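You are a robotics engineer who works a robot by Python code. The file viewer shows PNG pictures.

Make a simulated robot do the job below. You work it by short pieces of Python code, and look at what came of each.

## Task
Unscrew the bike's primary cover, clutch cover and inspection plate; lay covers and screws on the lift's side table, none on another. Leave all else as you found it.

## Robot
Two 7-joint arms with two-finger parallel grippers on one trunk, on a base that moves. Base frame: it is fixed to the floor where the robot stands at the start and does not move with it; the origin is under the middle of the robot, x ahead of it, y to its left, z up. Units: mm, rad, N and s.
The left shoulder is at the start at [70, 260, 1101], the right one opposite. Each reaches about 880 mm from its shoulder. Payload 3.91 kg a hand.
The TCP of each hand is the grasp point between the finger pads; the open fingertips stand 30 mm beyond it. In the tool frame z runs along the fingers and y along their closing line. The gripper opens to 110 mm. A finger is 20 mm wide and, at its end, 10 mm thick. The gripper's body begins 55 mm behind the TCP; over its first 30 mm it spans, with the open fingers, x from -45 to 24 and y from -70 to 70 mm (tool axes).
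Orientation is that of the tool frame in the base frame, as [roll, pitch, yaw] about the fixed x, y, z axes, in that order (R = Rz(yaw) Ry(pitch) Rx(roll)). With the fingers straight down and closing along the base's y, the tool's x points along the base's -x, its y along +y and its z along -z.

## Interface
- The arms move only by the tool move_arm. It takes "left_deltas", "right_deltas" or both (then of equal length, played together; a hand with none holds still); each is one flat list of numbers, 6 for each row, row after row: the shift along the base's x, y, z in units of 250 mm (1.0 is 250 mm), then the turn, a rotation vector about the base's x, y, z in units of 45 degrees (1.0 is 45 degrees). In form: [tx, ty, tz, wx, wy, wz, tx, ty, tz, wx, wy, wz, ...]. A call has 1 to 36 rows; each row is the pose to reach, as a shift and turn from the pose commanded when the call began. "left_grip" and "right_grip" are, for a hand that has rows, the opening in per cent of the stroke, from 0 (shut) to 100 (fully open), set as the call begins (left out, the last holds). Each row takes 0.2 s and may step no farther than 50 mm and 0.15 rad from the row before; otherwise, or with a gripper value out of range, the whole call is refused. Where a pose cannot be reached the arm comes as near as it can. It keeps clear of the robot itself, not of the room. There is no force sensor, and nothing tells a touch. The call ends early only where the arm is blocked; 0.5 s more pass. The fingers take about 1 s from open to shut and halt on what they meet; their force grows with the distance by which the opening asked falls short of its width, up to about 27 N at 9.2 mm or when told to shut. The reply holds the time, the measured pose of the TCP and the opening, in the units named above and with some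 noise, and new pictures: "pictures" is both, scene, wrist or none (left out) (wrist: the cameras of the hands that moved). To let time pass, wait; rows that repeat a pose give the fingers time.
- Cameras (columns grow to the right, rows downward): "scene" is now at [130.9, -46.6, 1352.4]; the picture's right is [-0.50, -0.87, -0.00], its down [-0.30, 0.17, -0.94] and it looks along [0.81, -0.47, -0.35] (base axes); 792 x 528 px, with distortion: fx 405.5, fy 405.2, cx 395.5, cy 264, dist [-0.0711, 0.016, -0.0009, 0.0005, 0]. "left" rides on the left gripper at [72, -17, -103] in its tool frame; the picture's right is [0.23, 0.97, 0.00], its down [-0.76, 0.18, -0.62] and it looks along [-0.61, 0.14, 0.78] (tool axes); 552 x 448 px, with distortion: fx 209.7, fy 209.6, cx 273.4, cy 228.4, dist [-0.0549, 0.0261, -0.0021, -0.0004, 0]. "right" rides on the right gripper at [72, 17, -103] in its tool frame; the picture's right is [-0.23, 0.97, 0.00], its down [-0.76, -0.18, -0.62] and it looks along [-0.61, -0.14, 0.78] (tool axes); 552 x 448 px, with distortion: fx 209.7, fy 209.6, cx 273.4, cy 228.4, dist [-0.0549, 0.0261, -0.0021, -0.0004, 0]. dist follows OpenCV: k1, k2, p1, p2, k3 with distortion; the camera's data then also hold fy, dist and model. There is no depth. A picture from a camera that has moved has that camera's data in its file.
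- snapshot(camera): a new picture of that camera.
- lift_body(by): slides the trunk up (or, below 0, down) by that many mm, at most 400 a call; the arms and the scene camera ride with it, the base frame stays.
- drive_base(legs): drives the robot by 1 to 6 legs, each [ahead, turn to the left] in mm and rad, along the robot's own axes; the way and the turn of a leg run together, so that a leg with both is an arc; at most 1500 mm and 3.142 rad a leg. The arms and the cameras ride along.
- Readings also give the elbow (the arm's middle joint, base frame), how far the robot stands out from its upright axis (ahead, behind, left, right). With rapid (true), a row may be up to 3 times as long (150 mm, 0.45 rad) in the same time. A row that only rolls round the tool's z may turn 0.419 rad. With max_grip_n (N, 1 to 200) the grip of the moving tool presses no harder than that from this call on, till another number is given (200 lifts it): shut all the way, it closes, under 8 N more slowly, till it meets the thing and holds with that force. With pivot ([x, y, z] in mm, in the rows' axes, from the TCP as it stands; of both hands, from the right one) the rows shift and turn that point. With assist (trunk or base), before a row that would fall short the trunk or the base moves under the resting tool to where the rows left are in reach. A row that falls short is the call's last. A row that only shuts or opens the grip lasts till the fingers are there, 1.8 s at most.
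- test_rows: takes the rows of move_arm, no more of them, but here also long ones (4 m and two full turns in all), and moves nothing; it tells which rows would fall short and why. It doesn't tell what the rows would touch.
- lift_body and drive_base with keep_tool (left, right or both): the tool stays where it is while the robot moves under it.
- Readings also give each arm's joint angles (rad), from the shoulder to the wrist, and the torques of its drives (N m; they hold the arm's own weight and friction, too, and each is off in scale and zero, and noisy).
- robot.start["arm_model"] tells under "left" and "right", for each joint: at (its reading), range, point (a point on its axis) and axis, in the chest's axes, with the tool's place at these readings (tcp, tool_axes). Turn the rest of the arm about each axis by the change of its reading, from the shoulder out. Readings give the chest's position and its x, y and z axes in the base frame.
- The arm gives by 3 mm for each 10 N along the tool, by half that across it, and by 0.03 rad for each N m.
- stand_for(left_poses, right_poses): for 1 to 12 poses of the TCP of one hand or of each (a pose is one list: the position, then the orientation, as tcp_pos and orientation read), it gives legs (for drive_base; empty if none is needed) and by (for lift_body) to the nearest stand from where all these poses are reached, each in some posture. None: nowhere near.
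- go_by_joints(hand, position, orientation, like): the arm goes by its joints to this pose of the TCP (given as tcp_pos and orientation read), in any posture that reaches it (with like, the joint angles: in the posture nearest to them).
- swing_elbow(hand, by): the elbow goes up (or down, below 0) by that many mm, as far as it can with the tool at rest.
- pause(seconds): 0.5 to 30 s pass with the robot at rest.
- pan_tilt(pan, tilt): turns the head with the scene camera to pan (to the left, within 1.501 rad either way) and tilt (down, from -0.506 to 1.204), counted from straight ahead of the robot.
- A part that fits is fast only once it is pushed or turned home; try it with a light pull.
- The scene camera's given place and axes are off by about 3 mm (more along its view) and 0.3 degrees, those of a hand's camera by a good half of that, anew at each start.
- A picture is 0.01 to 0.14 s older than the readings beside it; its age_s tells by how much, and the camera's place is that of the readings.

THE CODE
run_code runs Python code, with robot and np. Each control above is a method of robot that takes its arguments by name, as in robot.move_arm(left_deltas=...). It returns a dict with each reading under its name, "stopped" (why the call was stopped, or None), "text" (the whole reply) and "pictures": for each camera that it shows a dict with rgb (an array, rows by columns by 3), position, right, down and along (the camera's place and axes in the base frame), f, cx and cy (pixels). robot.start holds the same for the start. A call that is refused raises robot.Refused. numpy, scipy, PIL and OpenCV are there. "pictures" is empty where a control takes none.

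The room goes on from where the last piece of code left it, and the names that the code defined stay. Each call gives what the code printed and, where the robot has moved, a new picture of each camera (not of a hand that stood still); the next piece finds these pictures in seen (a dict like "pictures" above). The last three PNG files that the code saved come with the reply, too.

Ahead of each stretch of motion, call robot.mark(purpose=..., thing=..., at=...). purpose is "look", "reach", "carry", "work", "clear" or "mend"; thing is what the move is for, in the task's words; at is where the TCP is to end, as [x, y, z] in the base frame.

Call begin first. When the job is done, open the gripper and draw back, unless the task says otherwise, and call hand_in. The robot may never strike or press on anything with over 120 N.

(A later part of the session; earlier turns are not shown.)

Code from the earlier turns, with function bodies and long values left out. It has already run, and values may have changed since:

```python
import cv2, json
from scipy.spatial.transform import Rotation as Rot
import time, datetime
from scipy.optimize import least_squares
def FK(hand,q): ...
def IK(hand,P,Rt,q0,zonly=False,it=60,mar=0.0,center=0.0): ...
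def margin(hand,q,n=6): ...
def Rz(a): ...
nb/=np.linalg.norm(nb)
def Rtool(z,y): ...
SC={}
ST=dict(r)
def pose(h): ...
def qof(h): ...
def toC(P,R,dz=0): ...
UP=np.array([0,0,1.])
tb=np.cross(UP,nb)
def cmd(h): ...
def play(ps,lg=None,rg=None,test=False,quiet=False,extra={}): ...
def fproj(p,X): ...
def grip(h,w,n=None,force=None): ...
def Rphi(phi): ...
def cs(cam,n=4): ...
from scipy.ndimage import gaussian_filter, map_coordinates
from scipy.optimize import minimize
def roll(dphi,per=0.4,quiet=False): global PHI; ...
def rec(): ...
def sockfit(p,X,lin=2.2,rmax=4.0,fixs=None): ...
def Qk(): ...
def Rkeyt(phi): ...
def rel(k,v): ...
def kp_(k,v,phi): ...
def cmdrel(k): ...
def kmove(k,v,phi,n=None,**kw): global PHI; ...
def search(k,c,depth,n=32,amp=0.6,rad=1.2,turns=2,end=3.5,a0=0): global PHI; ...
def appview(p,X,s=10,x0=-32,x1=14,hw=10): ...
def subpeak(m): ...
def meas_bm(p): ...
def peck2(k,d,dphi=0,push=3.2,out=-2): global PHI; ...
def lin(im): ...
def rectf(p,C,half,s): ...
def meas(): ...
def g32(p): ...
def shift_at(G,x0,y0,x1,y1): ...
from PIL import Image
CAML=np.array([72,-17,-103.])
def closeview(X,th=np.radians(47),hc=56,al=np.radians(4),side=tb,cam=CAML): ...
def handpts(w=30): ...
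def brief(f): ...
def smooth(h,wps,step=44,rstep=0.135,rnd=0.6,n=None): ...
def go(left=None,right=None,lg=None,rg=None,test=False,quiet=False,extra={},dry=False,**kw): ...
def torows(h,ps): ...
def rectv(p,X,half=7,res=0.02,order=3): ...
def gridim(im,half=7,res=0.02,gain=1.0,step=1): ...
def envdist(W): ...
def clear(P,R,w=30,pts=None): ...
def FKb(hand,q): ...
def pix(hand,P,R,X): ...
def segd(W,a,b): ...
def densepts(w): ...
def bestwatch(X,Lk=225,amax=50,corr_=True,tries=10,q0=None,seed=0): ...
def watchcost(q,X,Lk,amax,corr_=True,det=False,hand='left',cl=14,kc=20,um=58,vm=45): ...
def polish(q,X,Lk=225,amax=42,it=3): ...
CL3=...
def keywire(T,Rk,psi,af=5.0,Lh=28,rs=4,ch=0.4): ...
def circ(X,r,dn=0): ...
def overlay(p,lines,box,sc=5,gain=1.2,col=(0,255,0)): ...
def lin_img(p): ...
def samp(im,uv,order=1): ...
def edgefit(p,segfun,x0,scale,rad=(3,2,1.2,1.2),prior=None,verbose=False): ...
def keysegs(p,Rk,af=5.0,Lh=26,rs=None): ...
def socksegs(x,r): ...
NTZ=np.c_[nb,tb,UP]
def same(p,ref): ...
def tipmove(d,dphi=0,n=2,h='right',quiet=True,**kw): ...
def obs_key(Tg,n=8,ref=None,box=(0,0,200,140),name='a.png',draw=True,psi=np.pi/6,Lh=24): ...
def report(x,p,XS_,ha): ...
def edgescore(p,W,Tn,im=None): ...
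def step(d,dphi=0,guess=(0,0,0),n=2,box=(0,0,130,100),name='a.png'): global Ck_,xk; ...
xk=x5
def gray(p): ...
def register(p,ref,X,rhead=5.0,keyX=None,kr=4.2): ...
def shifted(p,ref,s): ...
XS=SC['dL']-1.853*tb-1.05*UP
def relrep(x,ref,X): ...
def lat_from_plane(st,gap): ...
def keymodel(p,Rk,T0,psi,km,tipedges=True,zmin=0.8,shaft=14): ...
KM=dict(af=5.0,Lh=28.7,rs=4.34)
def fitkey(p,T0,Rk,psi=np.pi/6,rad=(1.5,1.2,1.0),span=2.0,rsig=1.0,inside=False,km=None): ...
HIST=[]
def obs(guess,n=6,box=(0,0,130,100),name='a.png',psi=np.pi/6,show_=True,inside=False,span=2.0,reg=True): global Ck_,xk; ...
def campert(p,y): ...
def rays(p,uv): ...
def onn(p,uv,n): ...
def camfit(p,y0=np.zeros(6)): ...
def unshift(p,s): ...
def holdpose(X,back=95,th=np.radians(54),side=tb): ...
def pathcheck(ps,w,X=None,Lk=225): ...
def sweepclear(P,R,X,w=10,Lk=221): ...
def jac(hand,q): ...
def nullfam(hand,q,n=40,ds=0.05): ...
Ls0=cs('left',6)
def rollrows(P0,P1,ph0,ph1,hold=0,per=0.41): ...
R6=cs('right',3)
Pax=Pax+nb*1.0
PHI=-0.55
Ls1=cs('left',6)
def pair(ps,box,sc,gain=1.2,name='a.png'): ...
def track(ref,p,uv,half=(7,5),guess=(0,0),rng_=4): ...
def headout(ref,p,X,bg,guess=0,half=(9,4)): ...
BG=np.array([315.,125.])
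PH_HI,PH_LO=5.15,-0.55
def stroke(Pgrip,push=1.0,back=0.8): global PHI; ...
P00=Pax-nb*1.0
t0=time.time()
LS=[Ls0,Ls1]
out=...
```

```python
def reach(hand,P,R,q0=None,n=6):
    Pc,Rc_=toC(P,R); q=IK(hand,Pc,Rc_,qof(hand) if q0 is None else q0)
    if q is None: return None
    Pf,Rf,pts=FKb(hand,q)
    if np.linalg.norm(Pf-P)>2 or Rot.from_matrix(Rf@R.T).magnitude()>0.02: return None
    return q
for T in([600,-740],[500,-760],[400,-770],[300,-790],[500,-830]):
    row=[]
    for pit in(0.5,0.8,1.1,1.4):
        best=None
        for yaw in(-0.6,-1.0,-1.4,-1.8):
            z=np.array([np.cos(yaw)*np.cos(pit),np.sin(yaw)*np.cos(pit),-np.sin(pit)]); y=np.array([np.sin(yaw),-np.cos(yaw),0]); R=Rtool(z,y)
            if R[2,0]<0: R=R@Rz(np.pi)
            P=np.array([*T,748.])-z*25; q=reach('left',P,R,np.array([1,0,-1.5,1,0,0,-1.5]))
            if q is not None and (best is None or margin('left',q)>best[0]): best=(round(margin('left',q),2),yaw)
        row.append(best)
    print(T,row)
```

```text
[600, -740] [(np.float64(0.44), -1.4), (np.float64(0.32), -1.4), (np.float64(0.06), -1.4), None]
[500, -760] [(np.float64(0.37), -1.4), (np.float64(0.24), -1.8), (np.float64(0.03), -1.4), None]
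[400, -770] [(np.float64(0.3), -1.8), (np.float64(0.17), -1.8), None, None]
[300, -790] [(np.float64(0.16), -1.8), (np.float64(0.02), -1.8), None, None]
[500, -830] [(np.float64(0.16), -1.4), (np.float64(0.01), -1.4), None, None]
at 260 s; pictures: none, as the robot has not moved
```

```python
Pc=cmd('right')[0]+nb*1.0
robot.mark(purpose='work',thing='clutch cover screw, left on its last thread',at=[float(v) for v in Pc])
play({'right':rollrows(Pc,Pc,PHI,PH_HI)}); PHI=PH_HI
p=cs('left',4); LS.append(p); o=headout(LS[-2],p,XS-nb*out,BG,-0.5); print(o,ST['right_joint torques'],ST['right_elbow'])
pair(LS[-2:],(260,65,330,150),7)
```

```text
right t 263.4 pos [ 601.8 -589.8  973.9] err [-2.4  0.7 -0.9] rot err [0.006 0.006 0.004] w 16.0 q [ 1.01  0.52 -1.49  2.14  0.72 -0.92  2.65]
(-0.5980535238615402, np.float32(0.31), np.float32(0.05)) [20.27, 1.55, 7.89, 4.58, 1.42, 0.95, 0.12] [260.7, -854.4, 922.0]
at 263 s; pictures: scene, right, a.png
```

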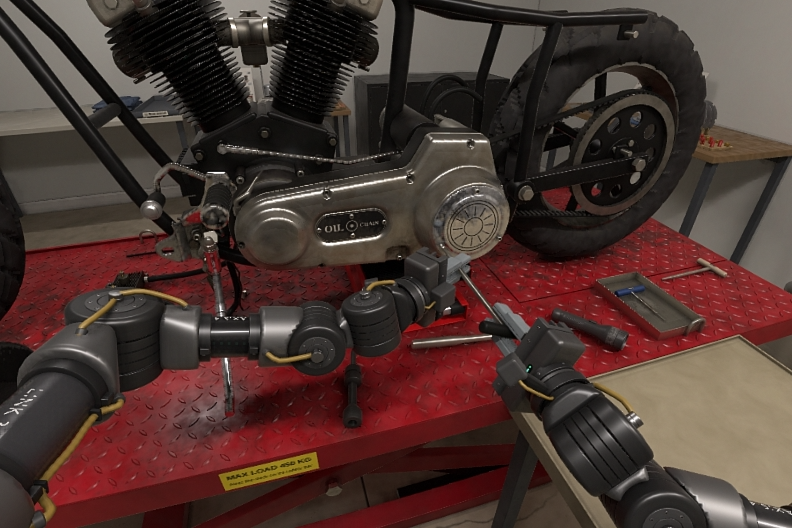

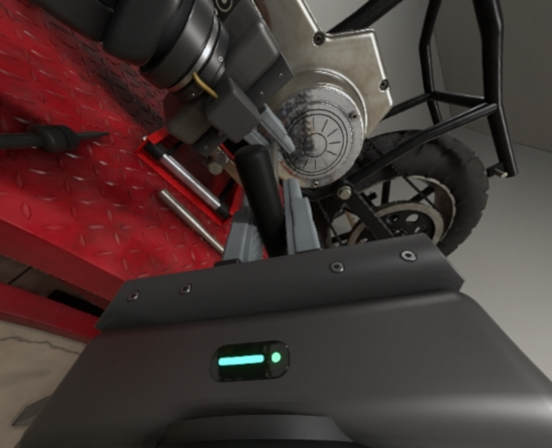

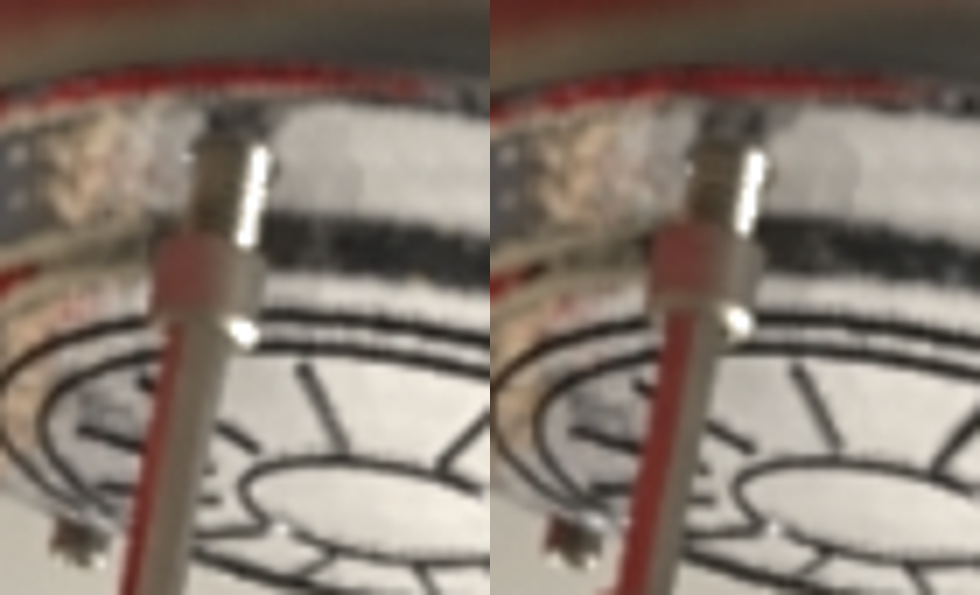

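```python
OUT={'dL':7.1}
R7=cs('right',8); Image.fromarray(np.clip(R7['rgb']*1.4,0,255).astype(np.uint8)).crop((250,20,420,220)).resize((1020,1200),Image.BICUBIC).save('a.png')
SC['dL']=XS.copy()
ST0=dict(ST)
import contextlib
@contextlib.contextmanager
def stand(x,y,hd,z):
    global ST
    old=ST; ST=dict(ST); ST['chest position']=[x,y,z]; ST['chest axes']=Rz(hd).T.tolist()
    try: yield
    finally: ST=old
def rightfam(X,L=221):
    P=X-nb*L; q=reach('right',P,Rphi(2.3),np.array([1.18,0.5,-1.73,2.11,0.89,-0.93,-0.07]))
    if q is None: return None
    fam=nullfam('right',q); z=[FKb('right',a)[2][3] for a in fam]
    ok=[(a,e) for a,e in zip(fam,z) if margin('right',a)>0.08]
    if not ok: return None
    return 'elbow z %d..%d'%(min(e[2] for a,e in ok),max(e[2] for a,e in ok)),ok[len(ok)//2][0].round(2),ok[len(ok)//2][1].round()
for k in['dT','dR','toprear','rear','topcorner','botmid','topmid','botfront','front']:
    print(k,rightfam(SC[k]), [None if (q:=reach('left',*holdpose(SC[k],back=b,th=np.radians(60)))) is None else round(margin('left',q),2) for b in(68,110)])
```

```text
dT ('elbow z 849..1240', array([ 1.35,  0.7 , -1.4 ,  2.17,  0.06, -0.96,  0.52]), array([ 244., -917., 1040.])) [np.float64(0.75), np.float64(0.74)]
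dR ('elbow z 805..1132', array([ 1.08,  0.78, -1.41,  2.03,  0.35, -0.66,  0.22]), array([ 194., -922.,  970.])) [np.float64(0.56), np.float64(0.56)]
toprear ('elbow z 895..1313', array([ 1.51,  0.59, -1.3 ,  1.94, -0.28, -0.85,  0.78]), array([ 284., -895., 1088.])) [np.float64(0.71), np.float64(0.73)]
rear ('elbow z 857..1216', array([ 1.32,  0.69, -1.37,  1.83,  0.04, -0.63,  0.51]), array([ 247., -913., 1030.])) [np.float64(0.5), np.float64(0.53)]
topcorner ('elbow z 825..1322', array([ 1.36,  0.37, -1.39,  2.  ,  0.11, -1.12,  0.42]), array([ 339., -831., 1032.])) [np.float64(0.88), np.float64(0.73)]
botmid ('elbow z 760..1086', array([ 0.91,  0.26, -1.44,  1.84,  0.71, -0.8 , -0.27]), array([ 297., -773.,  875.])) [np.float64(0.83), np.float64(0.81)]
topmid ('elbow z 870..1130', array([ 1.45, -0.05, -1.73,  1.86,  0.94, -1.36, -0.11]), array([ 412., -693., 1052.])) [np.float64(0.61), np.float64(0.46)]
botfront ('elbow z 781..1121', array([ 1.11, -0.13, -1.87,  1.66,  1.27, -1.05, -0.42]), array([ 383., -647.,  928.])) [np.float64(0.71), np.float64(0.56)]
front None [np.float64(0.57), np.float64(0.42)]
at 263 s; pictures: a.png
```

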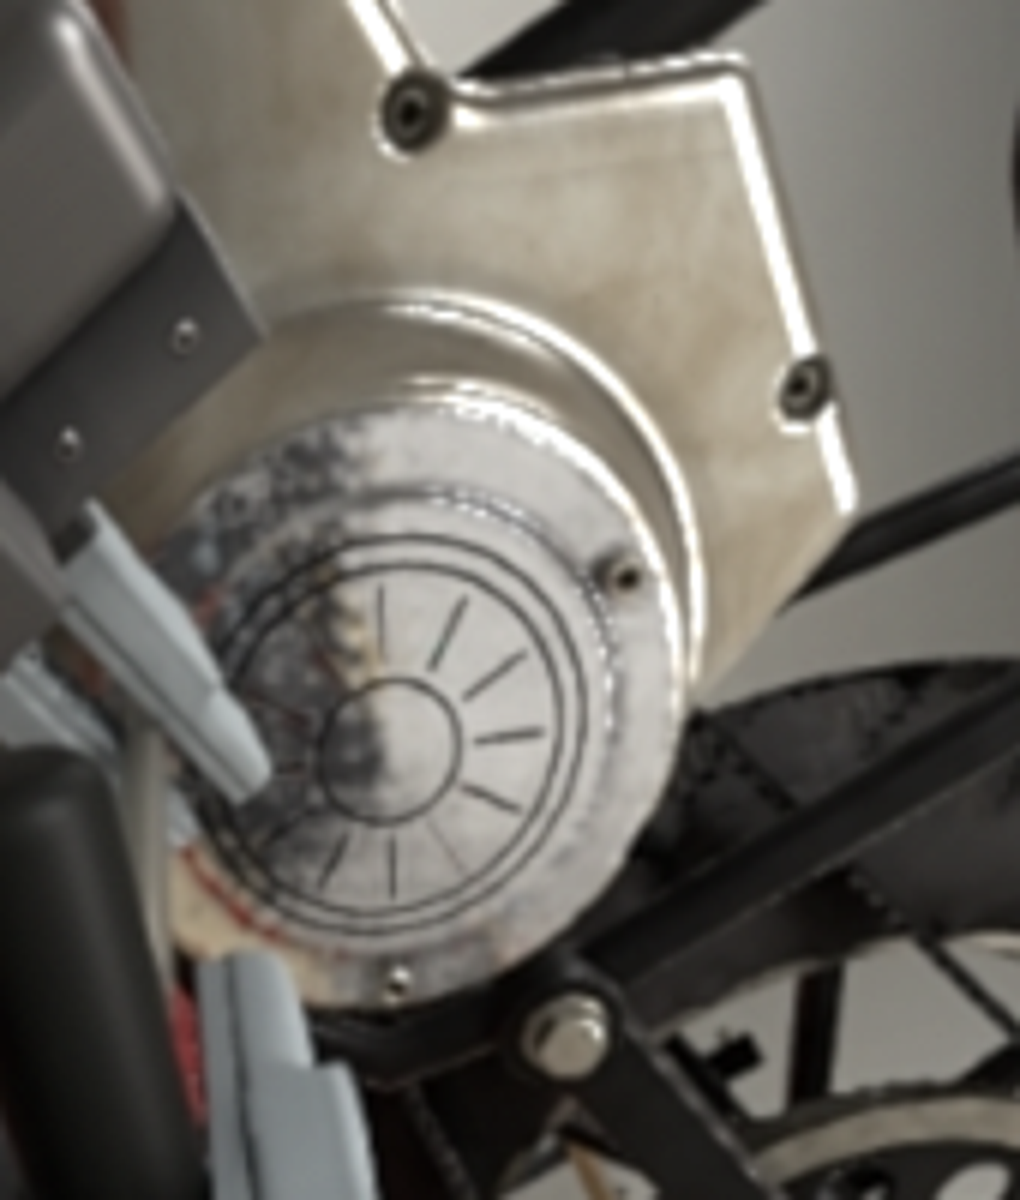

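```python
def boxsdf(Q,lo,hi):
    d=np.maximum(np.array(lo)-Q,Q-np.array(hi)); return np.linalg.norm(np.maximum(d,0),axis=-1)+np.minimum(d.max(-1),0)
def handsdf(Q,w,hand='left'):
    A=Q.copy(); A[...,1]=np.abs(A[...,1]); cy=-17 if hand=='left' else 17
    d=np.minimum(boxsdf(A,[-10,w/2,-55],[10,w/2+11,30]),boxsdf(A,[-11,w/2,-55],[11,w/2+19,0]))
    d=np.minimum(d,boxsdf(Q,[-45,-70,-100],[26,70,-55])); d=np.minimum(d,boxsdf(Q,[20,cy-22,-138],[93,cy+22,-88]))
    c=np.stack([np.hypot(Q[...,0],Q[...,1])-50,np.maximum(-260-Q[...,2],Q[...,2]+85)],-1)
    return np.minimum(d,np.linalg.norm(np.maximum(c,0),axis=-1)+np.minimum(c.max(-1),0))
def envmin(W):
    sh=W.shape[:-1]; D=envdist(W.reshape(-1,3)); return np.min(list(D.values()),0).reshape(sh)
LPTS=np.r_[[[sx,sy*26,30] for sx in(-10,10) for sy in(-1,1)],[[x,y,z] for x in(-45,24) for y in(-70,-35,0,35,70) for z in(-55,-90)],
           [[x,y,z] for x in(55,93) for y in(-39,5) for z in(-88,-138)],[[50*np.cos(a),50*np.sin(a),z] for a in np.arange(8)*np.pi/4 for z in(-110,-170,-240)]].astype(float)
def bez(C,u):
    from math import comb
    n=len(C)-1; B=np.stack([comb(n,i)*u**i*(1-u)**(n-i) for i in range(n+1)],1); return B@C
def ease(N): u=np.arange(1,N+1)/N; return u-0.1*np.sin(2*np.pi*u)/(2*np.pi)
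def rollvec(hand,R0,R1,q0,q1):
    """rotation vector R0->R1 taking the way round that the wrist allows"""
    rv=Rot.from_matrix(R1@R0.T).as_rotvec(); a=np.linalg.norm(rv)
    if a>2.0 and q0 is not None:
        ax=FKb(hand,q0)[1][:,2]; sg=1 if hand=='right' else -1
        if np.sign(rv@ax)*sg!=np.sign(q1[6]-q0[6]): rv=rv*(1-2*np.pi/a)
    return rv
def plan2(L1,w,tips=None,N=18,L0=None,rv=None,cl=11,ce=12,right_static=None,verbose=True,seeds=4,Lk=225):
    """left hand from L0 to L1 round the key; tips: (N,3) tip positions of the key (axis along nb) at each row"""
    P0,R0=L0 or cmd('left'); P1,R1=L1
    if rv is None: rv=Rot.from_matrix(R1@R0.T).as_rotvec()
    M=2*N; u=ease(M); T=np.array([np.interp(np.arange(1,M+1)/2,np.arange(N+1),tips[:,k]) for k in range(3)]).T
    bs=np.r_[np.arange(0,Lk,9.)]; KP=T[:,None]-bs[None,:,None]*nb
    def poses(x,u):
        x=x.reshape(3,6); s=np.linspace(0,1,5)[:,None]; C=np.c_[P0+s*(P1-P0),s*rv*120]; C[1:4]+=x*30; c=bez(C,u)
        return c[:,:3],Rot.from_rotvec(c[:,3:]/120).as_matrix()@R0,c
    def terms(x):
        P,R,c=poses(x,u)
        dk=handsdf(np.einsum('mki,mij->mkj',KP-P[:,None],R),w).min(1)-4.4
        W=np.einsum('mij,kj->mki',R,LPTS)+P[:,None]; de=envmin(W).min(1)
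        back=(T[:,None]-W)@nb; rad=np.hypot((W-T[:,None])@tb,W[...,2]-T[:,None,2]); dh=np.full(M,1e9)
        for b0,b1,r in((Lk-30,Lk+55,50),(Lk+55,Lk+88,86),(Lk+88,Lk+140,108),(Lk+140,Lk+300,70)):
            d=np.stack([np.maximum(b0-back,back-b1),rad-r],-1); dh=np.minimum(dh,(np.linalg.norm(np.maximum(d,0),axis=-1)+np.minimum(d.max(-1),0)).min(1))
        return dk,de,dh,c
    def cost(x):
        dk,de,dh,c=terms(x); ends=np.minimum(1,0.55+3*np.minimum(u,1-u))
        dd=np.diff(np.r_[[np.r_[P0,0,0,0]],c],axis=0)
        return (np.maximum(0,cl*1.5*ends-dk)**2).sum()+(np.maximum(0,ce*1.3*ends-de)**2).sum()+(np.maximum(0,25-dh)**2).sum()*0.5+0.002*M*(dd**2).sum()
    best=None; rg=np.random.default_rng(1)
    for i in range(seeds):
        x0=np.zeros((3,6)); x0[:,:3]=(tb*(1.5+i)-nb*0.7*(i>0))*np.array([1,1.3,1])[:,None]+(rg.normal(size=3)*0.7 if i>1 else 0)
        r=minimize(cost,x0.ravel(),method='L-BFGS-B',options=dict(maxiter=40,eps=1e-3))
        if best is None or r.fun<best.fun: best=r
        dk,de,dh,c=terms(best.x)
        if dk.min()>7.5 and de.min()>8.5 and dh.min()>15: break
    P,R,c=poses(best.x,ease(N)); ps=list(zip(P,R)); ps[-1]=(P1,R1)
    pp=[(P0,R0)]+ps; st=max(np.linalg.norm(pp[i+1][0]-pp[i][0]) for i in range(N)); rs=max(Rot.from_matrix(pp[i+1][1]@pp[i][1].T).magnitude() for i in range(N))
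    info=dict(key=round(dk.min(),1),env=round(de.min(),1),hand=round(dh.min(),1),step=round(st),rstep=round(rs,3))
    if verbose: print(info)
    return ps,info
def findwatch(X,amax=40,tries=8,seed=0,Lk=225):
    res=[]; rg=np.random.default_rng(seed)
    for i in range(tries):
        up=1 if i%2==0 else -1; th=rg.uniform(0.9,1.3); z=nb*np.cos(th)-tb*np.sin(th)+UP*rg.uniform(-0.3,0.2)*up; z/=np.linalg.norm(z)
        x=up*UP-z*(z@UP)*up; x/=np.linalg.norm(x); R=np.c_[x,np.cross(z,x),z]
        C=X-nb*rg.uniform(70,110)+tb*rg.uniform(25,45)+UP*up*rg.uniform(0,20); P=C-R@CAML
        q=IK('left',*toC(P,R),np.array([1.4,0.25,-1.8 if up>0 else -0.9,1.2,0.3,-0.2,-1.4*up]))
        if q is None: continue
        q=polish(q,X,Lk,amax,it=2); res.append((watchcost(q,X,Lk,amax),q))
    res.sort(key=lambda a:a[0]); return res
t0=time.time(); RW=findwatch(SC['dT'],40); print(time.time()-t0)
for c,q in RW[:4]: print(round(c,2),q.round(2),watchcost(q,SC['dT'],225,40,det=True))
```

```text
5.407007217407227
0.3 [ 1.45  0.2  -1.18  1.09 -0.11 -0.02  1.17] {'mmpx': array([0.12, 0.26]), 'uv': (492, 45), 'ang': 38, 'env': 27, 'key': 22, 'hand': 70, 'mg': np.float64(0.6), 'P': array([ 804., -665., 1163.]), 'z': array([ 0.33, -0.93,  0.15]), 'x': array([ 0.17, -0.1 , -0.98]), 'elbow': array([ 610., -214., 1069.]), 'pen': 0.0}
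0.33 [ 1.65  0.21 -1.85  1.27 -0.08 -0.3  -1.38] {'mmpx': array([0.15, 0.28]), 'uv': (58, 46), 'ang': 32, 'env': 14, 'key': 20, 'hand': 26, 'mg': np.float64(0.61), 'P': array([ 774., -668., 1005.]), 'z': array([ 0.44, -0.86, -0.24]), 'x': array([ 0.06, -0.24,  0.97]), 'elbow': array([ 612., -211., 1122.]), 'pen': 0.0}
0.33 [ 1.57  0.21 -1.8   1.24  0.06 -0.32 -1.49] {'mmpx': array([0.15, 0.28]), 'uv': (58, 45), 'ang': 31, 'env': 14, 'key': 20, 'hand': 28, 'mg': np.float64(0.61), 'P': array([ 776., -675., 1007.]), 'z': array([ 0.45, -0.88, -0.13]), 'x': array([ 0.02, -0.13,  0.99]), 'elbow': array([ 612., -213., 1092.]), 'pen': 0.0}
0.33 [ 1.58  0.19 -1.88  1.22  0.18 -0.33 -1.46] {'mmpx': array([0.15, 0.28]), 'uv': (58, 45), 'ang': 31, 'env': 14, 'key': 21, 'hand': 29, 'mg': np.float64(0.59), 'P': array([ 777., -679., 1010.]), 'z': array([ 0.46, -0.89, -0.07]), 'x': array([ 0.01, -0.07,  1.  ]), 'elbow': array([ 610., -219., 1093.]), 'pen': np.float64(0.0)}
at 263 s; pictures: none, as the robot has not moved
```

```python
TIP=np.array([0,0,222.0])
def tipnow(): P,R=cmd('right'); return P+R@TIP
def tippath(keys,N):
    """keys: list of (row, position); smooth interpolation, row 0 = now"""
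    from scipy.interpolate import PchipInterpolator
    r=[k[0] for k in keys]; p=np.array([k[1] for k in keys]); return PchipInterpolator(r,p)(np.clip(np.arange(N+1),0,r[-1]))
def rightrows(tips,ph0,ph1,r0,r1):
    out=[]
    for i in range(1,len(tips)):
        ph=ph0+(ph1-ph0)*np.clip((i-r0)/(r1-r0),0,1); R=Rkeyt(ph); out.append((tips[i]-R@TIP,R))
    return out
K_='dT'; qw=RW[2][1]; PW,RWm,_=FKb('left',qw); X=SC[K_]
T0=tipnow(); N=18
tips=tippath([(0,T0),(1,T0),(4,T0-nb*20),(6,T0-nb*24),(12,X-nb*20),(14,X-nb*16),(N,X-nb*16)],N)
pl_,info=plan2((PW,RWm),24,tips,N)
pr_=rightrows(tips,PHI,5.236,5,12)
r=play({'left':pl_,'right':pr_},test=True)
if 'short' not in r['text'] and info['key']>7 and info['env']>8:
    robot.mark(purpose='reach',thing='top screw of the clutch cover with the key',at=[float(v) for v in pr_[-1][0]])
    grip('left',24)
    play({'left':pl_,'right':pr_}); PHI=5.236
    REFp=cs('left',10); print(ST['right_elbow'])
    Image.fromarray(REFp['rgb']).resize((1104,896),Image.LANCZOS).save('a.png')
    gridim(rectv(REFp,X),gain=1.4).save('b.png')
```

```text
{'key': np.float64(7.1), 'env': np.float64(14.0), 'hand': np.float64(47.0), 'step': 25, 'rstep': 0.103}
right hand would fall short: row 11, 12, 13, 14, 15, 16, 17, 18 (row 11: joint 7 at its end (1 is at the shoulder); short by 17.0 mm and 0.017 rad; another posture of the arm reaches the last pose; with assist the robot looks for a place from which the rows are in reach)
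at 263 s; pictures: scene
```

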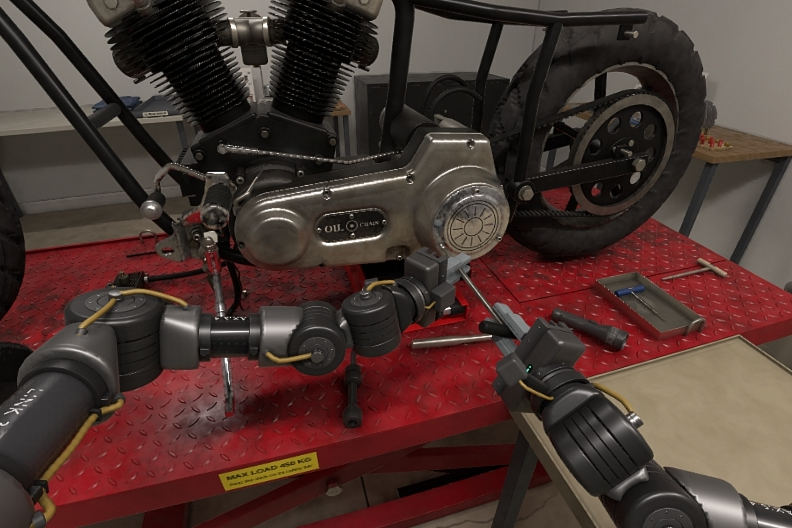

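```python
def simq(hand,ps,q=None,sub=2):
    q=(qof(hand) if q is None else q).copy(); out=[]; sc=np.r_[1e-3*np.ones(3),np.ones(3)]
    for P,R in ps:
        Pc,Rc_=toC(P,R)
        for it in range(sub+2):
            Pf,Rf,_,_=FK(hand,q); e=np.r_[Pc-Pf,Rot.from_matrix(Rc_@Rf.T).as_rotvec()]*(1/(sub-it) if it<sub else 1)
            q=q+np.linalg.pinv(jac(hand,q)*sc[:,None])@(e*sc)
        out.append(q.copy())
    return np.array(out)
def pickphi(tips,hexang=0,jmax=2.72,r0=5,r1=12):
    q=simq('right',rightrows(tips,PHI,PHI,r0,r1))[-1]; top=PHI+(jmax-q[6])/0.96
    return hexang+np.floor((top-hexang)/(np.pi/3))*np.pi/3,top
ph,top=pickphi(tips); print(ph,top)
pr_=rightrows(tips,PHI,ph,4,14); Q=simq('right',pr_); print(Q[-1].round(2),FKb('right',Q[-1])[2][3].round())
r=play({'left':pl_,'right':pr_},test=True)
if 'short' not in r['text']:
    robot.mark(purpose='reach',thing='top screw of the clutch cover with the key',at=[float(v) for v in pr_[-1][0]])
    grip('left',24)
    play({'left':pl_,'right':pr_}); PHI=ph
    REFp=cs('left',10); print(ST['right_elbow'])
    Image.fromarray(REFp['rgb']).resize((1104,896),Image.LANCZOS).save('a.png')
    gridim(rectv(REFp,X),gain=1.4).save('b.png')
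```

```text
4.1887902047863905 4.468325666478728
[ 1.47  0.74 -1.59  2.23  0.19 -0.99  2.42] [ 236. -926. 1072.]
every row is in reach
left t 264.2 pos [ 754.4 -568.1  975.8] err [0.3 0.9 0.2] rot err [0.001 0.002 0.   ] w 24.7 q [ 1.35  0.47 -1.7   1.64  0.35 -0.58 -0.25]
left t 268.3 pos [ 777.8 -675.  1007.3] err [ 1.8  0.1 -0.1] rot err [-0.001 -0.001 -0.002] w 24.7 q [ 1.7   0.16 -2.07  1.23  0.18 -0.34 -1.28]
right t 268.3 pos [ 593.1 -646.7 1075.6] err [-1.4  1.  -0.3] rot err [-0.001  0.004 -0.002] w 16.0 q [ 1.48  0.74 -1.58  2.23  0.16 -1.    2.44]
[235.6, -925.8, 1071.4]
at 268 s; pictures: scene, right, left, a.png, b.png
```

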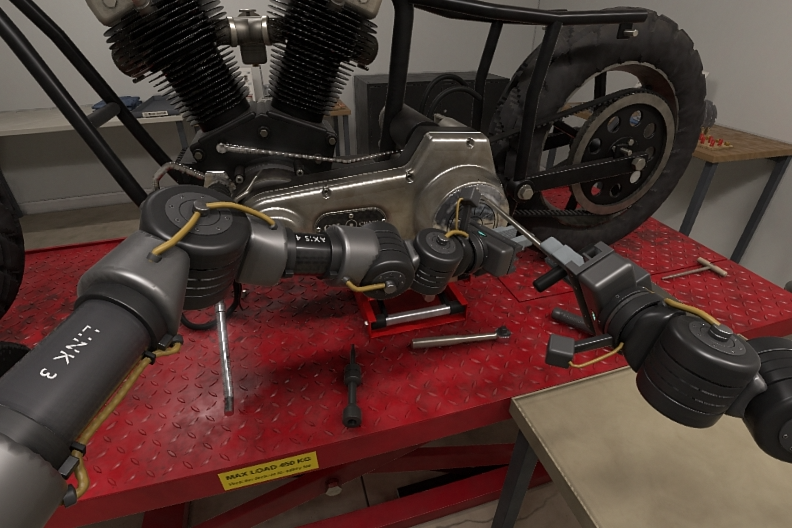

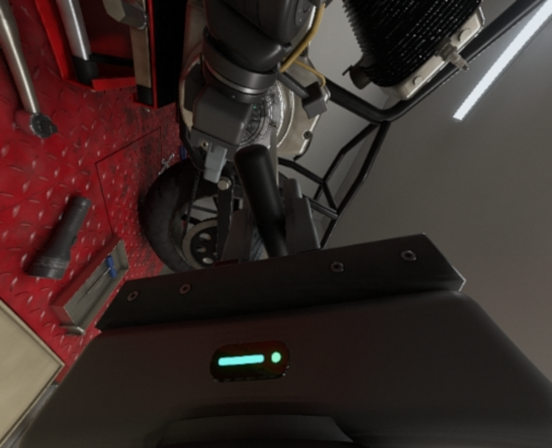

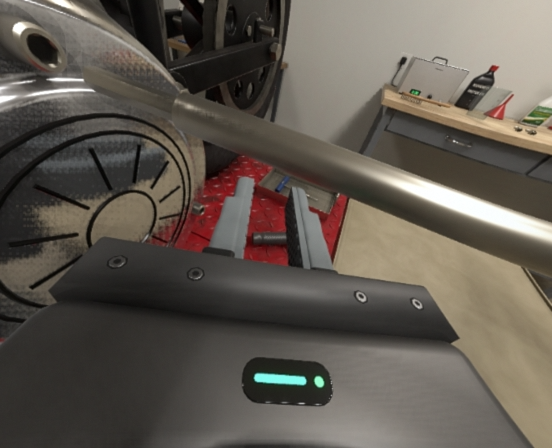

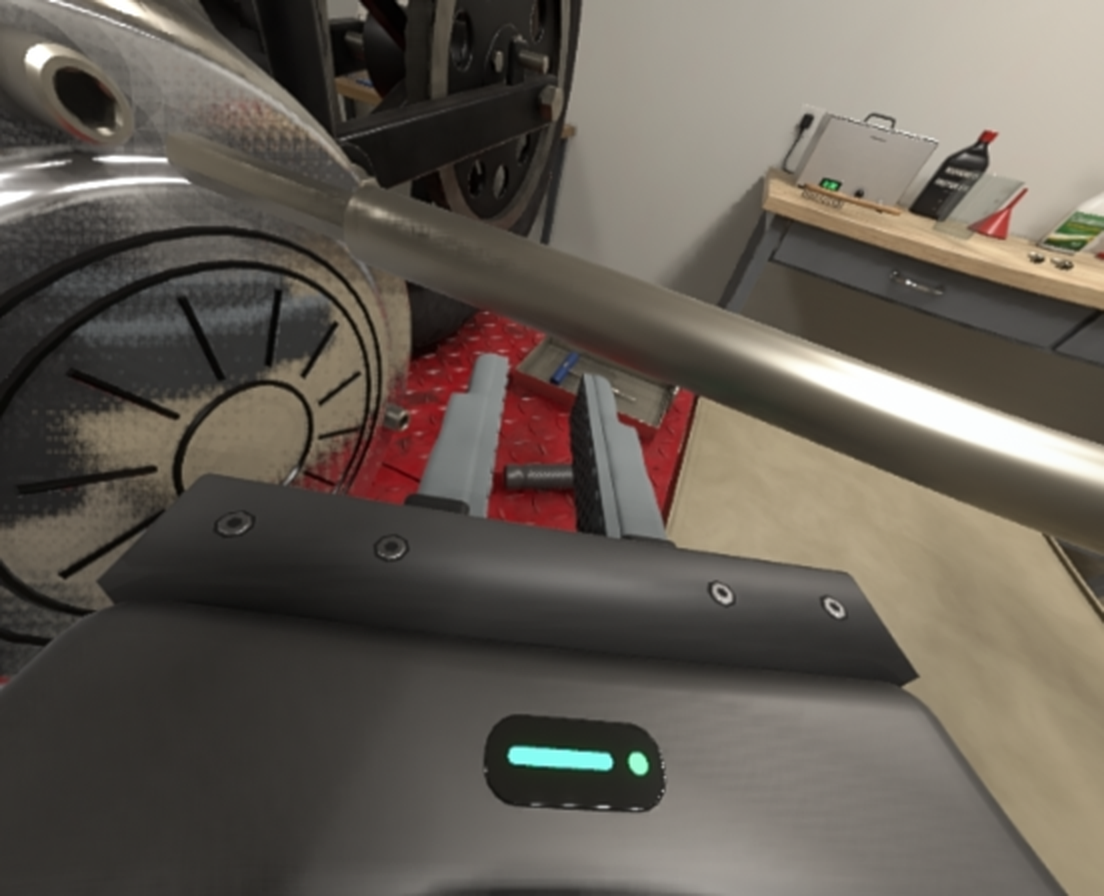

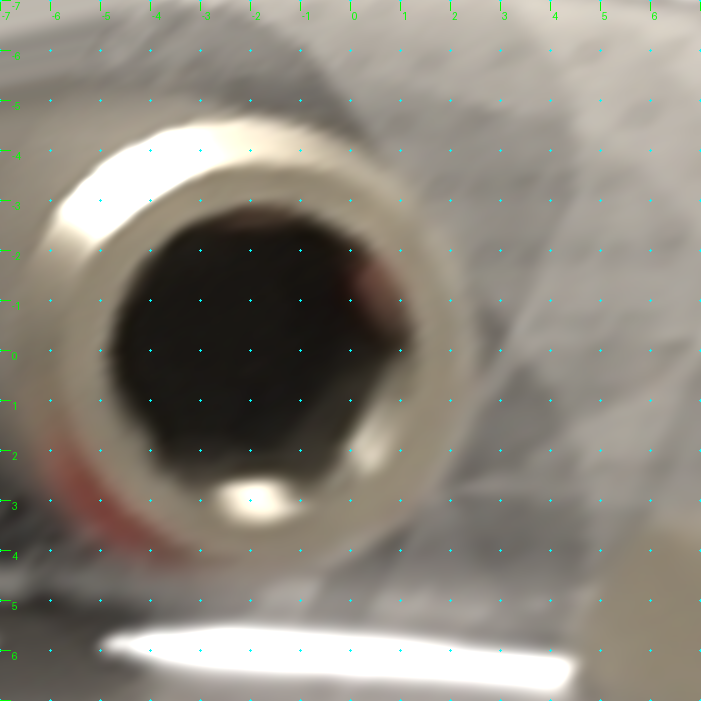

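```python
def fitsock(p,X0,span=3.5,r1=3.217,r2=4.149,sig=2.0,use2=True):
    im=gaussian_filter(gray(p),0.7); b=np.linspace(0,2*np.pi,40,endpoint=False); e=np.cos(b)[:,None]*tb+np.sin(b)[:,None]*UP; tn=-np.sin(b)[:,None]*tb+np.cos(b)[:,None]*UP
    def val(W): uv=fproj(p,W); return map_coordinates(im,[uv[:,1],uv[:,0]],order=1,mode='nearest')
    best=(-9,None)
    for a in np.arange(-span,span+.01,0.25):
        for c in np.arange(-span,span+.01,0.25):
            X=X0+a*tb+c*UP; s=np.minimum(val(X+e*(r1+0.45)),0.5).mean()-val(X+e*(r1*0.68)).mean()
            if s>best[0]: best=(s,X)
    X=best[1]; C=np.array(p['position'])
    seg=lambda y:(np.r_[y+e*r1,y+e*r2],np.r_[tn,tn]) if use2 else (y+e*r1,tn)
    y,err,ok=edgefit(p,seg,X,[1,1,1],rad=(1.6,1.2,1.0),prior=lambda y:np.r_[((y-X0)@nb)*0.6/sig])
    return y,err
def hexscore(p,X,af=5.4,dn=0.5):
    C=np.array(p['position']); cd=np.arctan2((C-X)@UP,(C-X)@tb); im=gaussian_filter(gray(p),0.5); out=[]
    for ang in range(-30,30,3):
        s=0
        for i in range(6):
            a=np.radians(ang)+np.pi/6+i*np.pi/3; nrm=-np.cos(a)*tb-np.sin(a)*UP; tn=np.cross(nb,nrm)
            def val(r,ss): W=X+dn*nb+nrm*r+np.array(ss)[:,None]*tn; uv=fproj(p,W); return map_coordinates(im,[uv[:,1],uv[:,0]],order=1,mode='nearest')
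            s+=np.minimum(val(2.85,[-0.6,-0.3,0,0.3,0.6]),0.55).mean()
        out.append(s)
    out=np.array(out); an=np.arange(-30,30,3); c=(out*np.exp(1j*np.radians(an*6))).sum()
    return np.degrees(np.angle(c))/6,abs(c)/len(an)
print('dL',hexscore(CL3,SC['dL']))
XS,err=fitsock(REFp,SC['dT']); print(((XS-SC['dT'])@NTZ).round(2),err,hexscore(REFp,XS))
Pq,Rq=pose('right'); Tg=Pq+Rq@TIP
x,e,ok=fitkey(REFp,Tg,Rq@Qk(),span=4.0,rsig=3); print('key',((x[:3]-XS)@NTZ).round(2),'kin',((Tg-XS)@NTZ).round(1),e,ok,np.degrees(x[3]))
overlay(REFp,keywire(x[:3],Rq@Qk()@Rot.from_rotvec([x[4],x[5],0]).as_matrix(),x[3],ch=0,Lh=28)+[circ(XS,3.217),circ(XS,4.149)],(0,0,240,160),6).save('a.png')
```

```text
dL (np.float64(0.49419666561790776), np.float64(0.13737459228249288))
[-0.52  2.18  0.6 ] 0.3563860873578357 (np.float64(23.957996592985126), np.float64(0.009996798362336575))
key [-16.79  -2.8    1.22] kin [-16.7  -1.5  -1.7] 0.2156447300900234 0.5588235294117647 32.49305278963523
at 268 s; pictures: a.png
```

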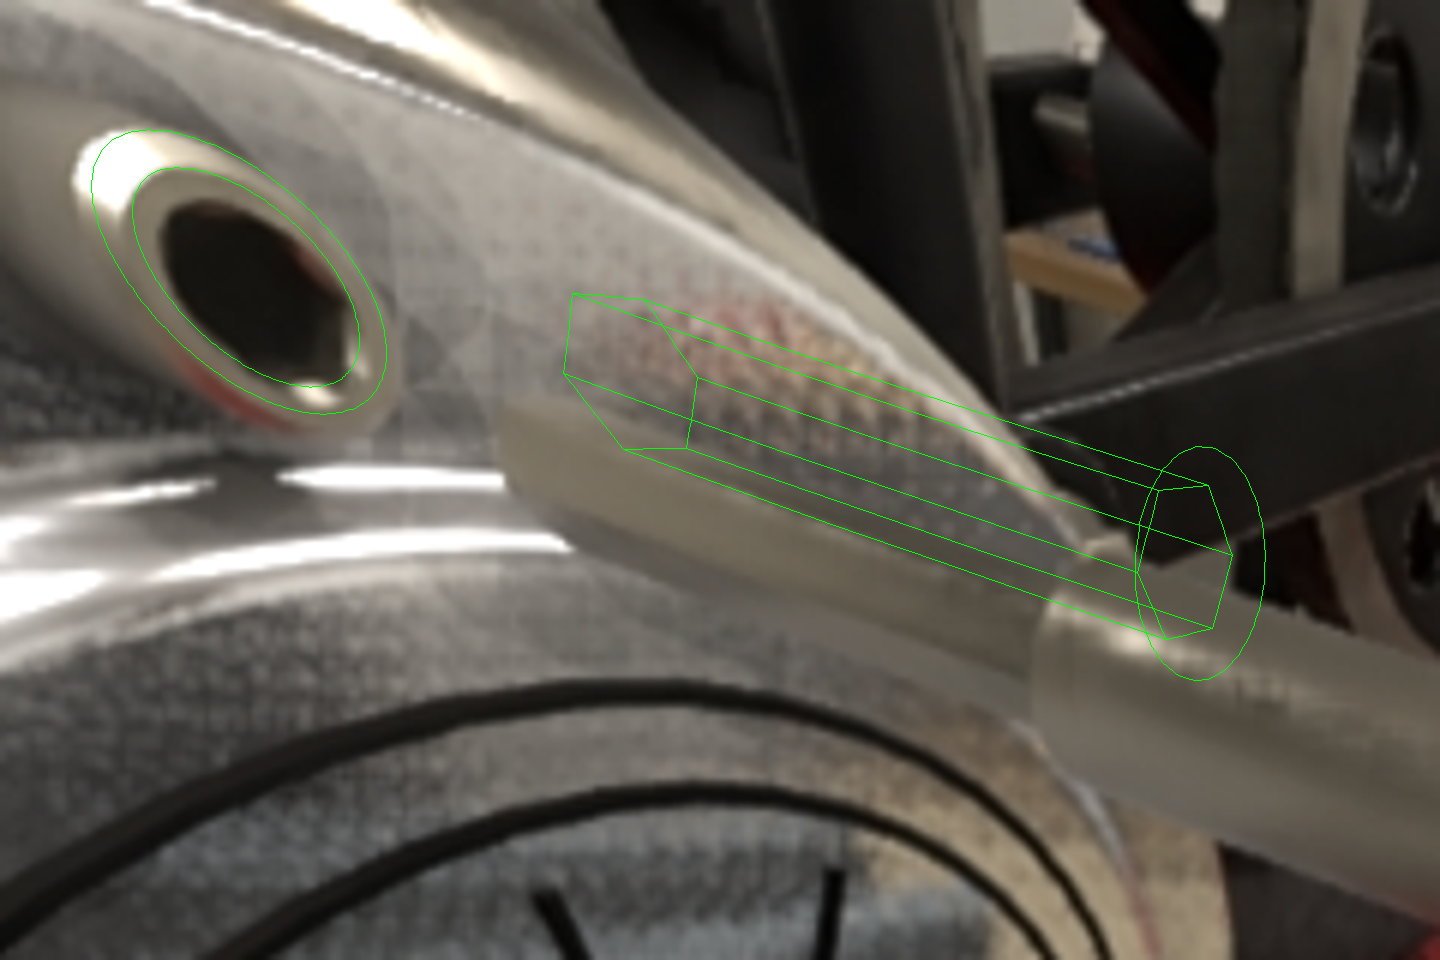

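```python
def fastproj(p,W):
    c=(W-np.array(p['position']))@np.c_[p['right'],p['down'],p['along']]; x=c[...,0]/c[...,2]; y=c[...,1]/c[...,2]; r2=x*x+y*y; k=p['dist']
    f=1+k[0]*r2+k[1]*r2*r2
    return np.stack([p['cx']+p['f']*(x*f+2*k[2]*x*y+k[3]*(r2+2*x*x)),p['cy']+p['fy']*(y*f+k[2]*(r2+2*y*y)+2*k[3]*x*y)],-1)
print(np.abs(fastproj(REFp,circ(XS,3))-fproj(REFp,circ(XS,3))).max())
def bil(im,uv):
    sh=uv.shape[:-1]; u=uv.reshape(-1,2).astype(np.float32); n=len(u); pad=(-n)%1000; u=np.r_[u,np.zeros((pad,2),np.float32)].reshape(-1,1000,2)
    o=cv2.remap(im,u[...,0],u[...,1],cv2.INTER_LINEAR,borderMode=cv2.BORDER_REPLICATE); o=o.reshape(-1,im.shape[2])[:n] if im.ndim==3 else o.ravel()[:n]
    return o.reshape(*sh,-1) if im.ndim==3 else o.reshape(sh)
def fitsock(p,X0,span=3.5,r1=3.217,r2=4.149,sig=1.5,arc=None):
    im=gaussian_filter(p['rgb'].astype(np.float32)/255,(0.4,0.4,0)); b=np.linspace(0,2*np.pi,48,endpoint=False); e=np.cos(b)[:,None]*tb+np.sin(b)[:,None]*UP; tn=-np.sin(b)[:,None]*tb+np.cos(b)[:,None]*UP
    g=np.arange(-span,span+.01,0.1); A,B=np.meshgrid(g,g); Xs=X0+A.reshape(-1,1)*tb+B.reshape(-1,1)*UP
    ring=bil(im,fastproj(p,Xs[:,None]+np.r_[e*(r1+0.3),e*(r2-0.3)][None])); med=np.median(ring,1,keepdims=True)
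    inner=bil(im,fastproj(p,Xs[:,None]+(e*(r1-0.3))[None])); core=bil(im,fastproj(p,Xs[:,None]+(e*(r1*0.6))[None]))
    m=med.mean((1,2)); s=np.minimum(np.abs(inner-med).mean(2),0.5*m[:,None]).mean(1)+0.5*(m-core.mean((1,2)))-2*np.minimum(np.abs(ring-med).mean(2),0.2).mean(1)
    X=Xs[s.argmax()]; col=med[s.argmax(),0]
    for it in range(3):
        rr=np.arange(r1+0.5,r1-0.7,-0.03); pr=bil(im,fastproj(p,X+e[:,None]*rr[None,:,None])); dv=np.abs(pr-pr[:,:3].mean(1,keepdims=True)).mean(2)
        amp=dv[:,(rr<r1-0.15)&(rr>r1-0.5)].mean(1); ok=(amp>0.2*col.mean())&(np.abs(pr[:,0]-col).mean(1)<0.3*col.mean())
        re=np.array([rr[np.argmax(d>a*0.5)] for d,a in zip(dv,amp)]); tg=fastproj(p,X+e*re[:,None])
        def f(y):
            C=np.array(p['position']); d=rays(p,tg); Wp=C+d*(((y-C)@nb)/(d@nb))[:,None]
            return np.r_[(np.linalg.norm(Wp-y,axis=1)-r1)[ok]/0.1,(y-X0)@nb/sig*2.5]
        o=least_squares(f,X,loss='soft_l1'); X=o.x
    return X,(round(float(np.sqrt(np.mean(o.fun**2))*0.1),3),int(ok.sum()))
print('dL',((fitsock(CL3,SC['dL']+tb*1)[0]-SC['dL'])@NTZ).round(2))
XS,err=fitsock(REFp,SC['dT']); print(((XS-SC['dT'])@NTZ).round(2),err,hexscore(REFp,XS))
def fitkey(p,T0,Rk,psi=np.pi/6,rad=(1.5,1.2,1.0),span=2.0,rsig=1.0,inside=False,km=None,shaft=30):
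    km=km or KM
    seg=keymodel(p,Rk,T0,psi,km,tipedges=not inside,zmin=6 if inside else 0.8,shaft=shaft); x0=np.r_[T0,psi,0,0]
    C=np.array(p['position']); rv=(T0-C)/np.linalg.norm(T0-C); e3=Rk[:,2]; e1=np.cross(rv,e3); e1/=np.linalg.norm(e1); e2=np.cross(e1,e3)
    im=gaussian_filter(lin_img(p)**(1/1.8),(0.7,0.7,0)).astype(np.float32); W0,Tn=seg(x0); kd=seg.kind
    uv=fastproj(p,W0); d=fastproj(p,W0+0.05*Tn)-uv; d/=np.linalg.norm(d,axis=1)[:,None]; nn=np.c_[-d[:,1],d[:,0]]
    sg=np.sign(((fastproj(p,T0-2*e3)-uv)*nn).sum(1))
    def sc(A,sel,wt):
        q=fastproj(p,W0[sel][None]+(A@np.array([e1,e2,e3]))[:,None]); g=bil(im,q+0.8*nn[sel])-bil(im,q-0.8*nn[sel])
        g=(g+np.roll(g,1,1)+np.roll(g,-1,1))/3; m=np.sqrt(np.minimum(np.linalg.norm(g,axis=2),0.08)/0.08)
        m=np.where(kd[sel]==0,np.where(g.sum(2)*sg[sel]>0,m,0.5*m if span>2.5 else -0.3*m),m); return (m*wt[sel]).mean(1)
    def grid(*ax): return np.stack(np.meshgrid(*ax,indexing='ij'),-1).reshape(-1,3)
    wt=np.where(kd==0,2.0,np.where(kd==3,2.0,1.0)); al=np.ones(len(kd),bool)
    A=grid(np.arange(-span*1.5,span*1.5+.01,0.1),np.arange(-span*1.2,span*1.2+.01,0.4),[0.]); s=sc(A,(kd==1)|(kd==2)|(kd==4),wt)-0.02*((A/span)**2).sum(1); a=A[s.argmax()]
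    A=grid(a[0]+np.arange(-0.4,0.41,0.1),a[1]+np.arange(-1.2,1.21,0.3),np.arange(-span*1.5,span*1.5+.01,0.15)); s=sc(A,al,wt)-0.02*((A/span)**2).sum(1); a=A[s.argmax()]
    x0[:3]+=a@np.array([e1,e2,e3])
    x,e,ok=edgefit(p,seg,x0,[1,1,1,.1,.02,.02],rad=rad,prior=lambda y:np.r_[y[4:]*60,(y[:3]-T0)@rv*0.5/rsig,(y[3]-psi)*8])
    return x,e,ok
t0=time.time(); x,e,ok=fitkey(REFp,Tg,Rq@Qk(),span=4.0,rsig=3); print('key',((x[:3]-XS)@NTZ).round(2),'kin',((Tg-XS)@NTZ).round(1),e,ok,np.degrees(x[3]),x[4:],time.time()-t0)
overlay(REFp,keywire(x[:3],Rq@Qk()@Rot.from_rotvec([x[4],x[5],0]).as_matrix(),x[3],ch=0,Lh=28,rs=4.34)+[circ(XS,3.217),circ(XS,4.149)],(0,0,280,180),5).save('a.png')
```

```text
1.1368683772161603e-13
dL [ 0.33 -0.29 -0.14]
[ 3.69 -0.26 -1.04] (0.104, 40) (np.float64(0.16975346532431346), np.float64(0.1433099814971303))
key [-18.48   2.54  -0.77] kin [-20.9   0.9  -0.1] 0.25515684618537754 0.8676470588235294 30.032258924041525 [-0.01  -0.005] 0.7717893123626709
at 268 s; pictures: a.png
```

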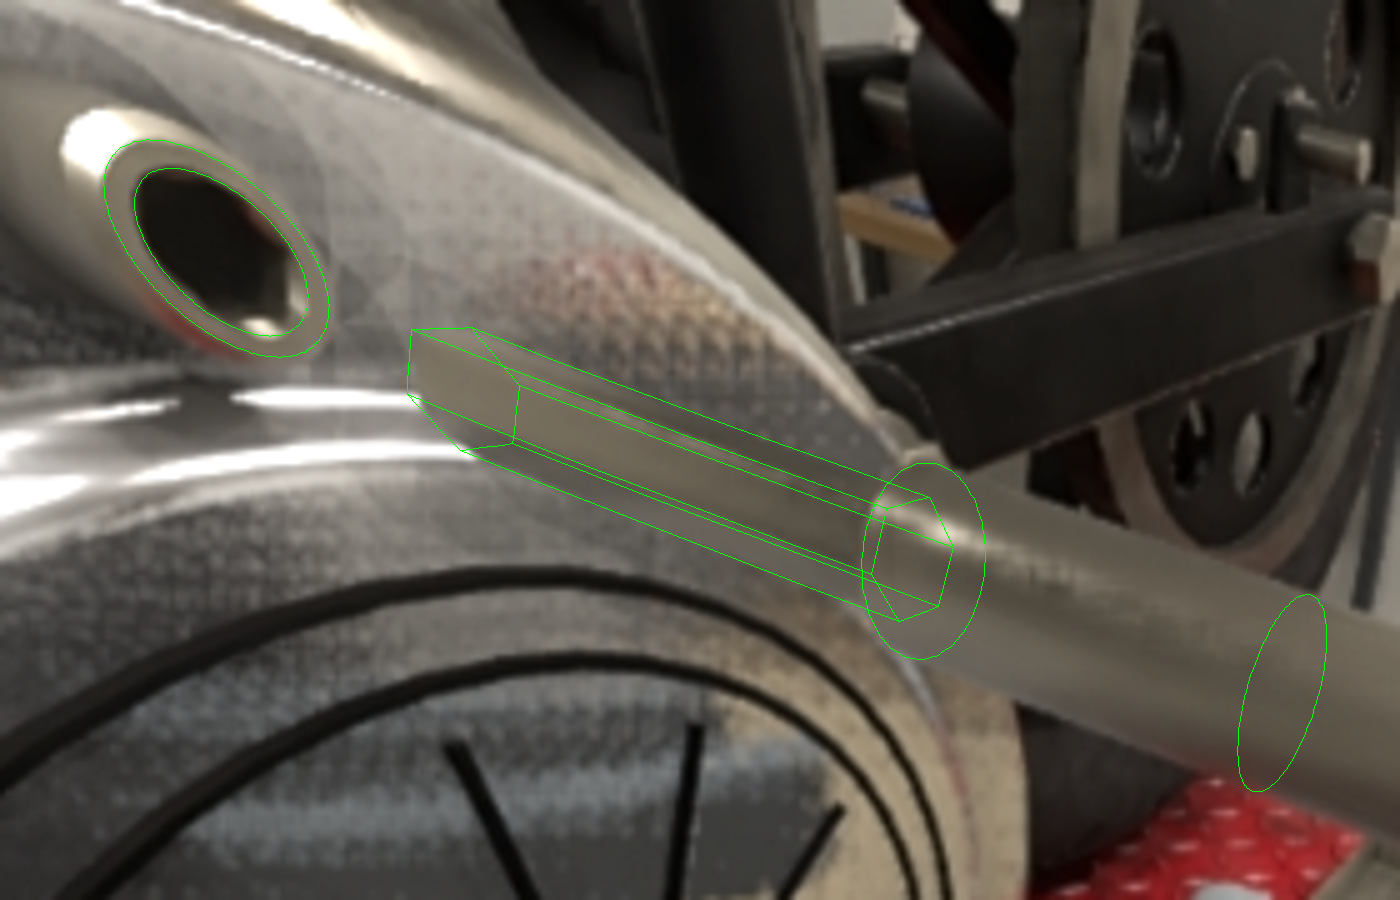

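```python
def keyobs(guess,span=1.6,n=5,test_in=False,reg=True):
    global xk,Ck_
    p=cs('left',n); s=register(p,REFp,XS) if reg else np.zeros(2); q=shifted(p,REFp,s); Pq,Rq=pose('right'); Rk=Rq@Qk(); ins=False
    if test_in:
        x,e,ok=fitkey(q,XS+NTZ@np.array([1.5,0,0]),Rk,inside=True,span=2.0,rsig=3); r_,st=relrep(x,REFp,XS); ins=r_[0]>1.25 and np.hypot(r_[1],r_[2])<0.9
    if not ins:
        x,e,ok=fitkey(q,XS+NTZ@np.array(guess,float),Rk,span=span,rsig=1.5); r_,st=relrep(x,REFp,XS)
    xk,Ck_=x,q; HIST.append((q,x,Rk)); kin=(Pq+Rq@TIP-XS)@NTZ
    print(' rel',r_.round(2),'plane',st.round(2),'e',round(e,2),'ok',round(ok,2),'kin n',kin[0].round(1),'cmd',((tipnow()-XS)@NTZ).round(1),'tq4',ST['right_joint torques'][3],'IN' if ins else '')
    return r_,st,ins
def sheet(name='a.png',last=6,wire=True):
    u,v=fproj(REFp,XS)[0]; u2,v2=fproj(REFp,XS-nb*16)[0]; cu,cv=(u*2+u2)/3,(v*2+v2)/3; box=(int(cu-52),int(cv-42),int(cu+52),int(cv+42))
    H=HIST[-last:]; I=Image.new('RGB',(520*3,420*((len(H)+2)//3)))
    for i,(q,x,Rk) in enumerate(H):
        I.paste(overlay(q,keywire(x[:3],Rk@Rot.from_rotvec([x[4],x[5],0]).as_matrix(),x[3],ch=0,Lh=28)[1:2] if wire else [],box,5,gain=GAIN),(520*(i%3),420*(i//3)))
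    I.save(name)
GAIN=1.3
def approach(r_,dphi=0):
    d=np.array([-2.2-r_[0],-r_[1],-r_[2]+0.2]); tipmove(d,dphi,n=3); r_,st,_=keyobs([-2.5,0,0],span=2.0)
    if np.hypot(r_[1],r_[2])>1.3 or r_[0]<-4.5:
        d=np.array([-2.0-r_[0],-r_[1],-r_[2]+0.1]); tipmove(d,n=1); r_,st,_=keyobs([-2,0,0])
    d=np.array([2.2-r_[0],-r_[1],-r_[2]+0.2]); tipmove(d,n=2); return keyobs([0,0,0],test_in=True)
WIG=dict(acc=0,sg=1)
def wiggle(r_,st,ins,nmax=10,amp=0.1):
    for i in range(nmax):
        if ins: break
        c=np.clip(-st*1.0,-1.2,1.2); d=np.array([0.8 if r_[0]<-0.9 else 0,c[0],c[1]+0.15])
        if r_[0]<-0.9: d[1:]=-r_[1:]*0.8
        dphi=WIG['sg']*amp-WIG['acc']; WIG['acc']+=dphi; WIG['sg']*=-1
        tipmove(d,dphi,n=1); r_,st,ins=keyobs([0,st[0]*0.7,st[1]*0.7],test_in=True)
    return r_,st,ins
HIST=[]; WIG=dict(acc=0,sg=1)
robot.mark(purpose='work',thing='seat the key in the top screw of the clutch cover',at=[float(v) for v in cmd('right')[0]+nb*22])
r_,st,ins=approach((x[:3]-XS)@NTZ)
r_,st,ins=wiggle(r_,st,ins,nmax=8)
sheet()
```

```text
rel [-1.83  0.21  0.16] plane [-0.79 -0.25] e 0.23 ok 0.88 kin n -4.6 cmd [-3.4 -2.3  2. ] tq4 1.37 
 rel [-0.13 -0.36 -0.13] plane [-0.43 -0.16] e 0.21 ok 0.88 kin n -4.4 cmd [ 0.6 -2.5  2.1] tq4 -1.14 
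 rel [ 0.69 -0.87 -0.27] plane [-0.5  -0.12] e 0.24 ok 0.9 kin n -3.5 cmd [ 0.6 -2.1  2.4] tq4 -0.91 
 rel [ 0.6  -0.66 -0.15] plane [-0.33 -0.02] e 0.22 ok 0.9 kin n -2.8 cmd [ 0.6 -1.6  2.6] tq4 -1.17 
 rel [ 0.12 -0.22 -0.08] plane [-0.15 -0.06] e 0.23 ok 0.89 kin n -2.8 cmd [ 0.6 -1.2  2.8] tq4 -0.41 
 rel [ 0.56 -0.34 -0.07] plane [-0.04  0.05] e 0.23 ok 0.9 kin n -2.8 cmd [ 0.6 -1.1  3. ] tq4 -1.33 
 rel [ 0.83 -0.54 -0.33] plane [-0.1  -0.14] e 0.26 ok 0.9 kin n -4.1 cmd [ 0.6 -1.   3.1] tq4 -0.57 
 rel [ 0.52 -0.1  -0.01] plane [0.18 0.1 ] e 0.22 ok 0.87 kin n -4.1 cmd [ 0.6 -0.9  3.4] tq4 -1.3 
 rel [ 0.1   0.14 -0.55] plane [ 0.19 -0.53] e 0.23 ok 0.91 kin n -4.1 cmd [ 0.6 -1.1  3.5] tq4 -0.5 
 rel [ 1.24 -0.49 -0.18] plane [0.18 0.09] e 0.25 ok 0.92 kin n -3.2 cmd [ 0.6 -1.3  4.1] tq4 -1.88
at 275 s; pictures: scene, right, a.png
```

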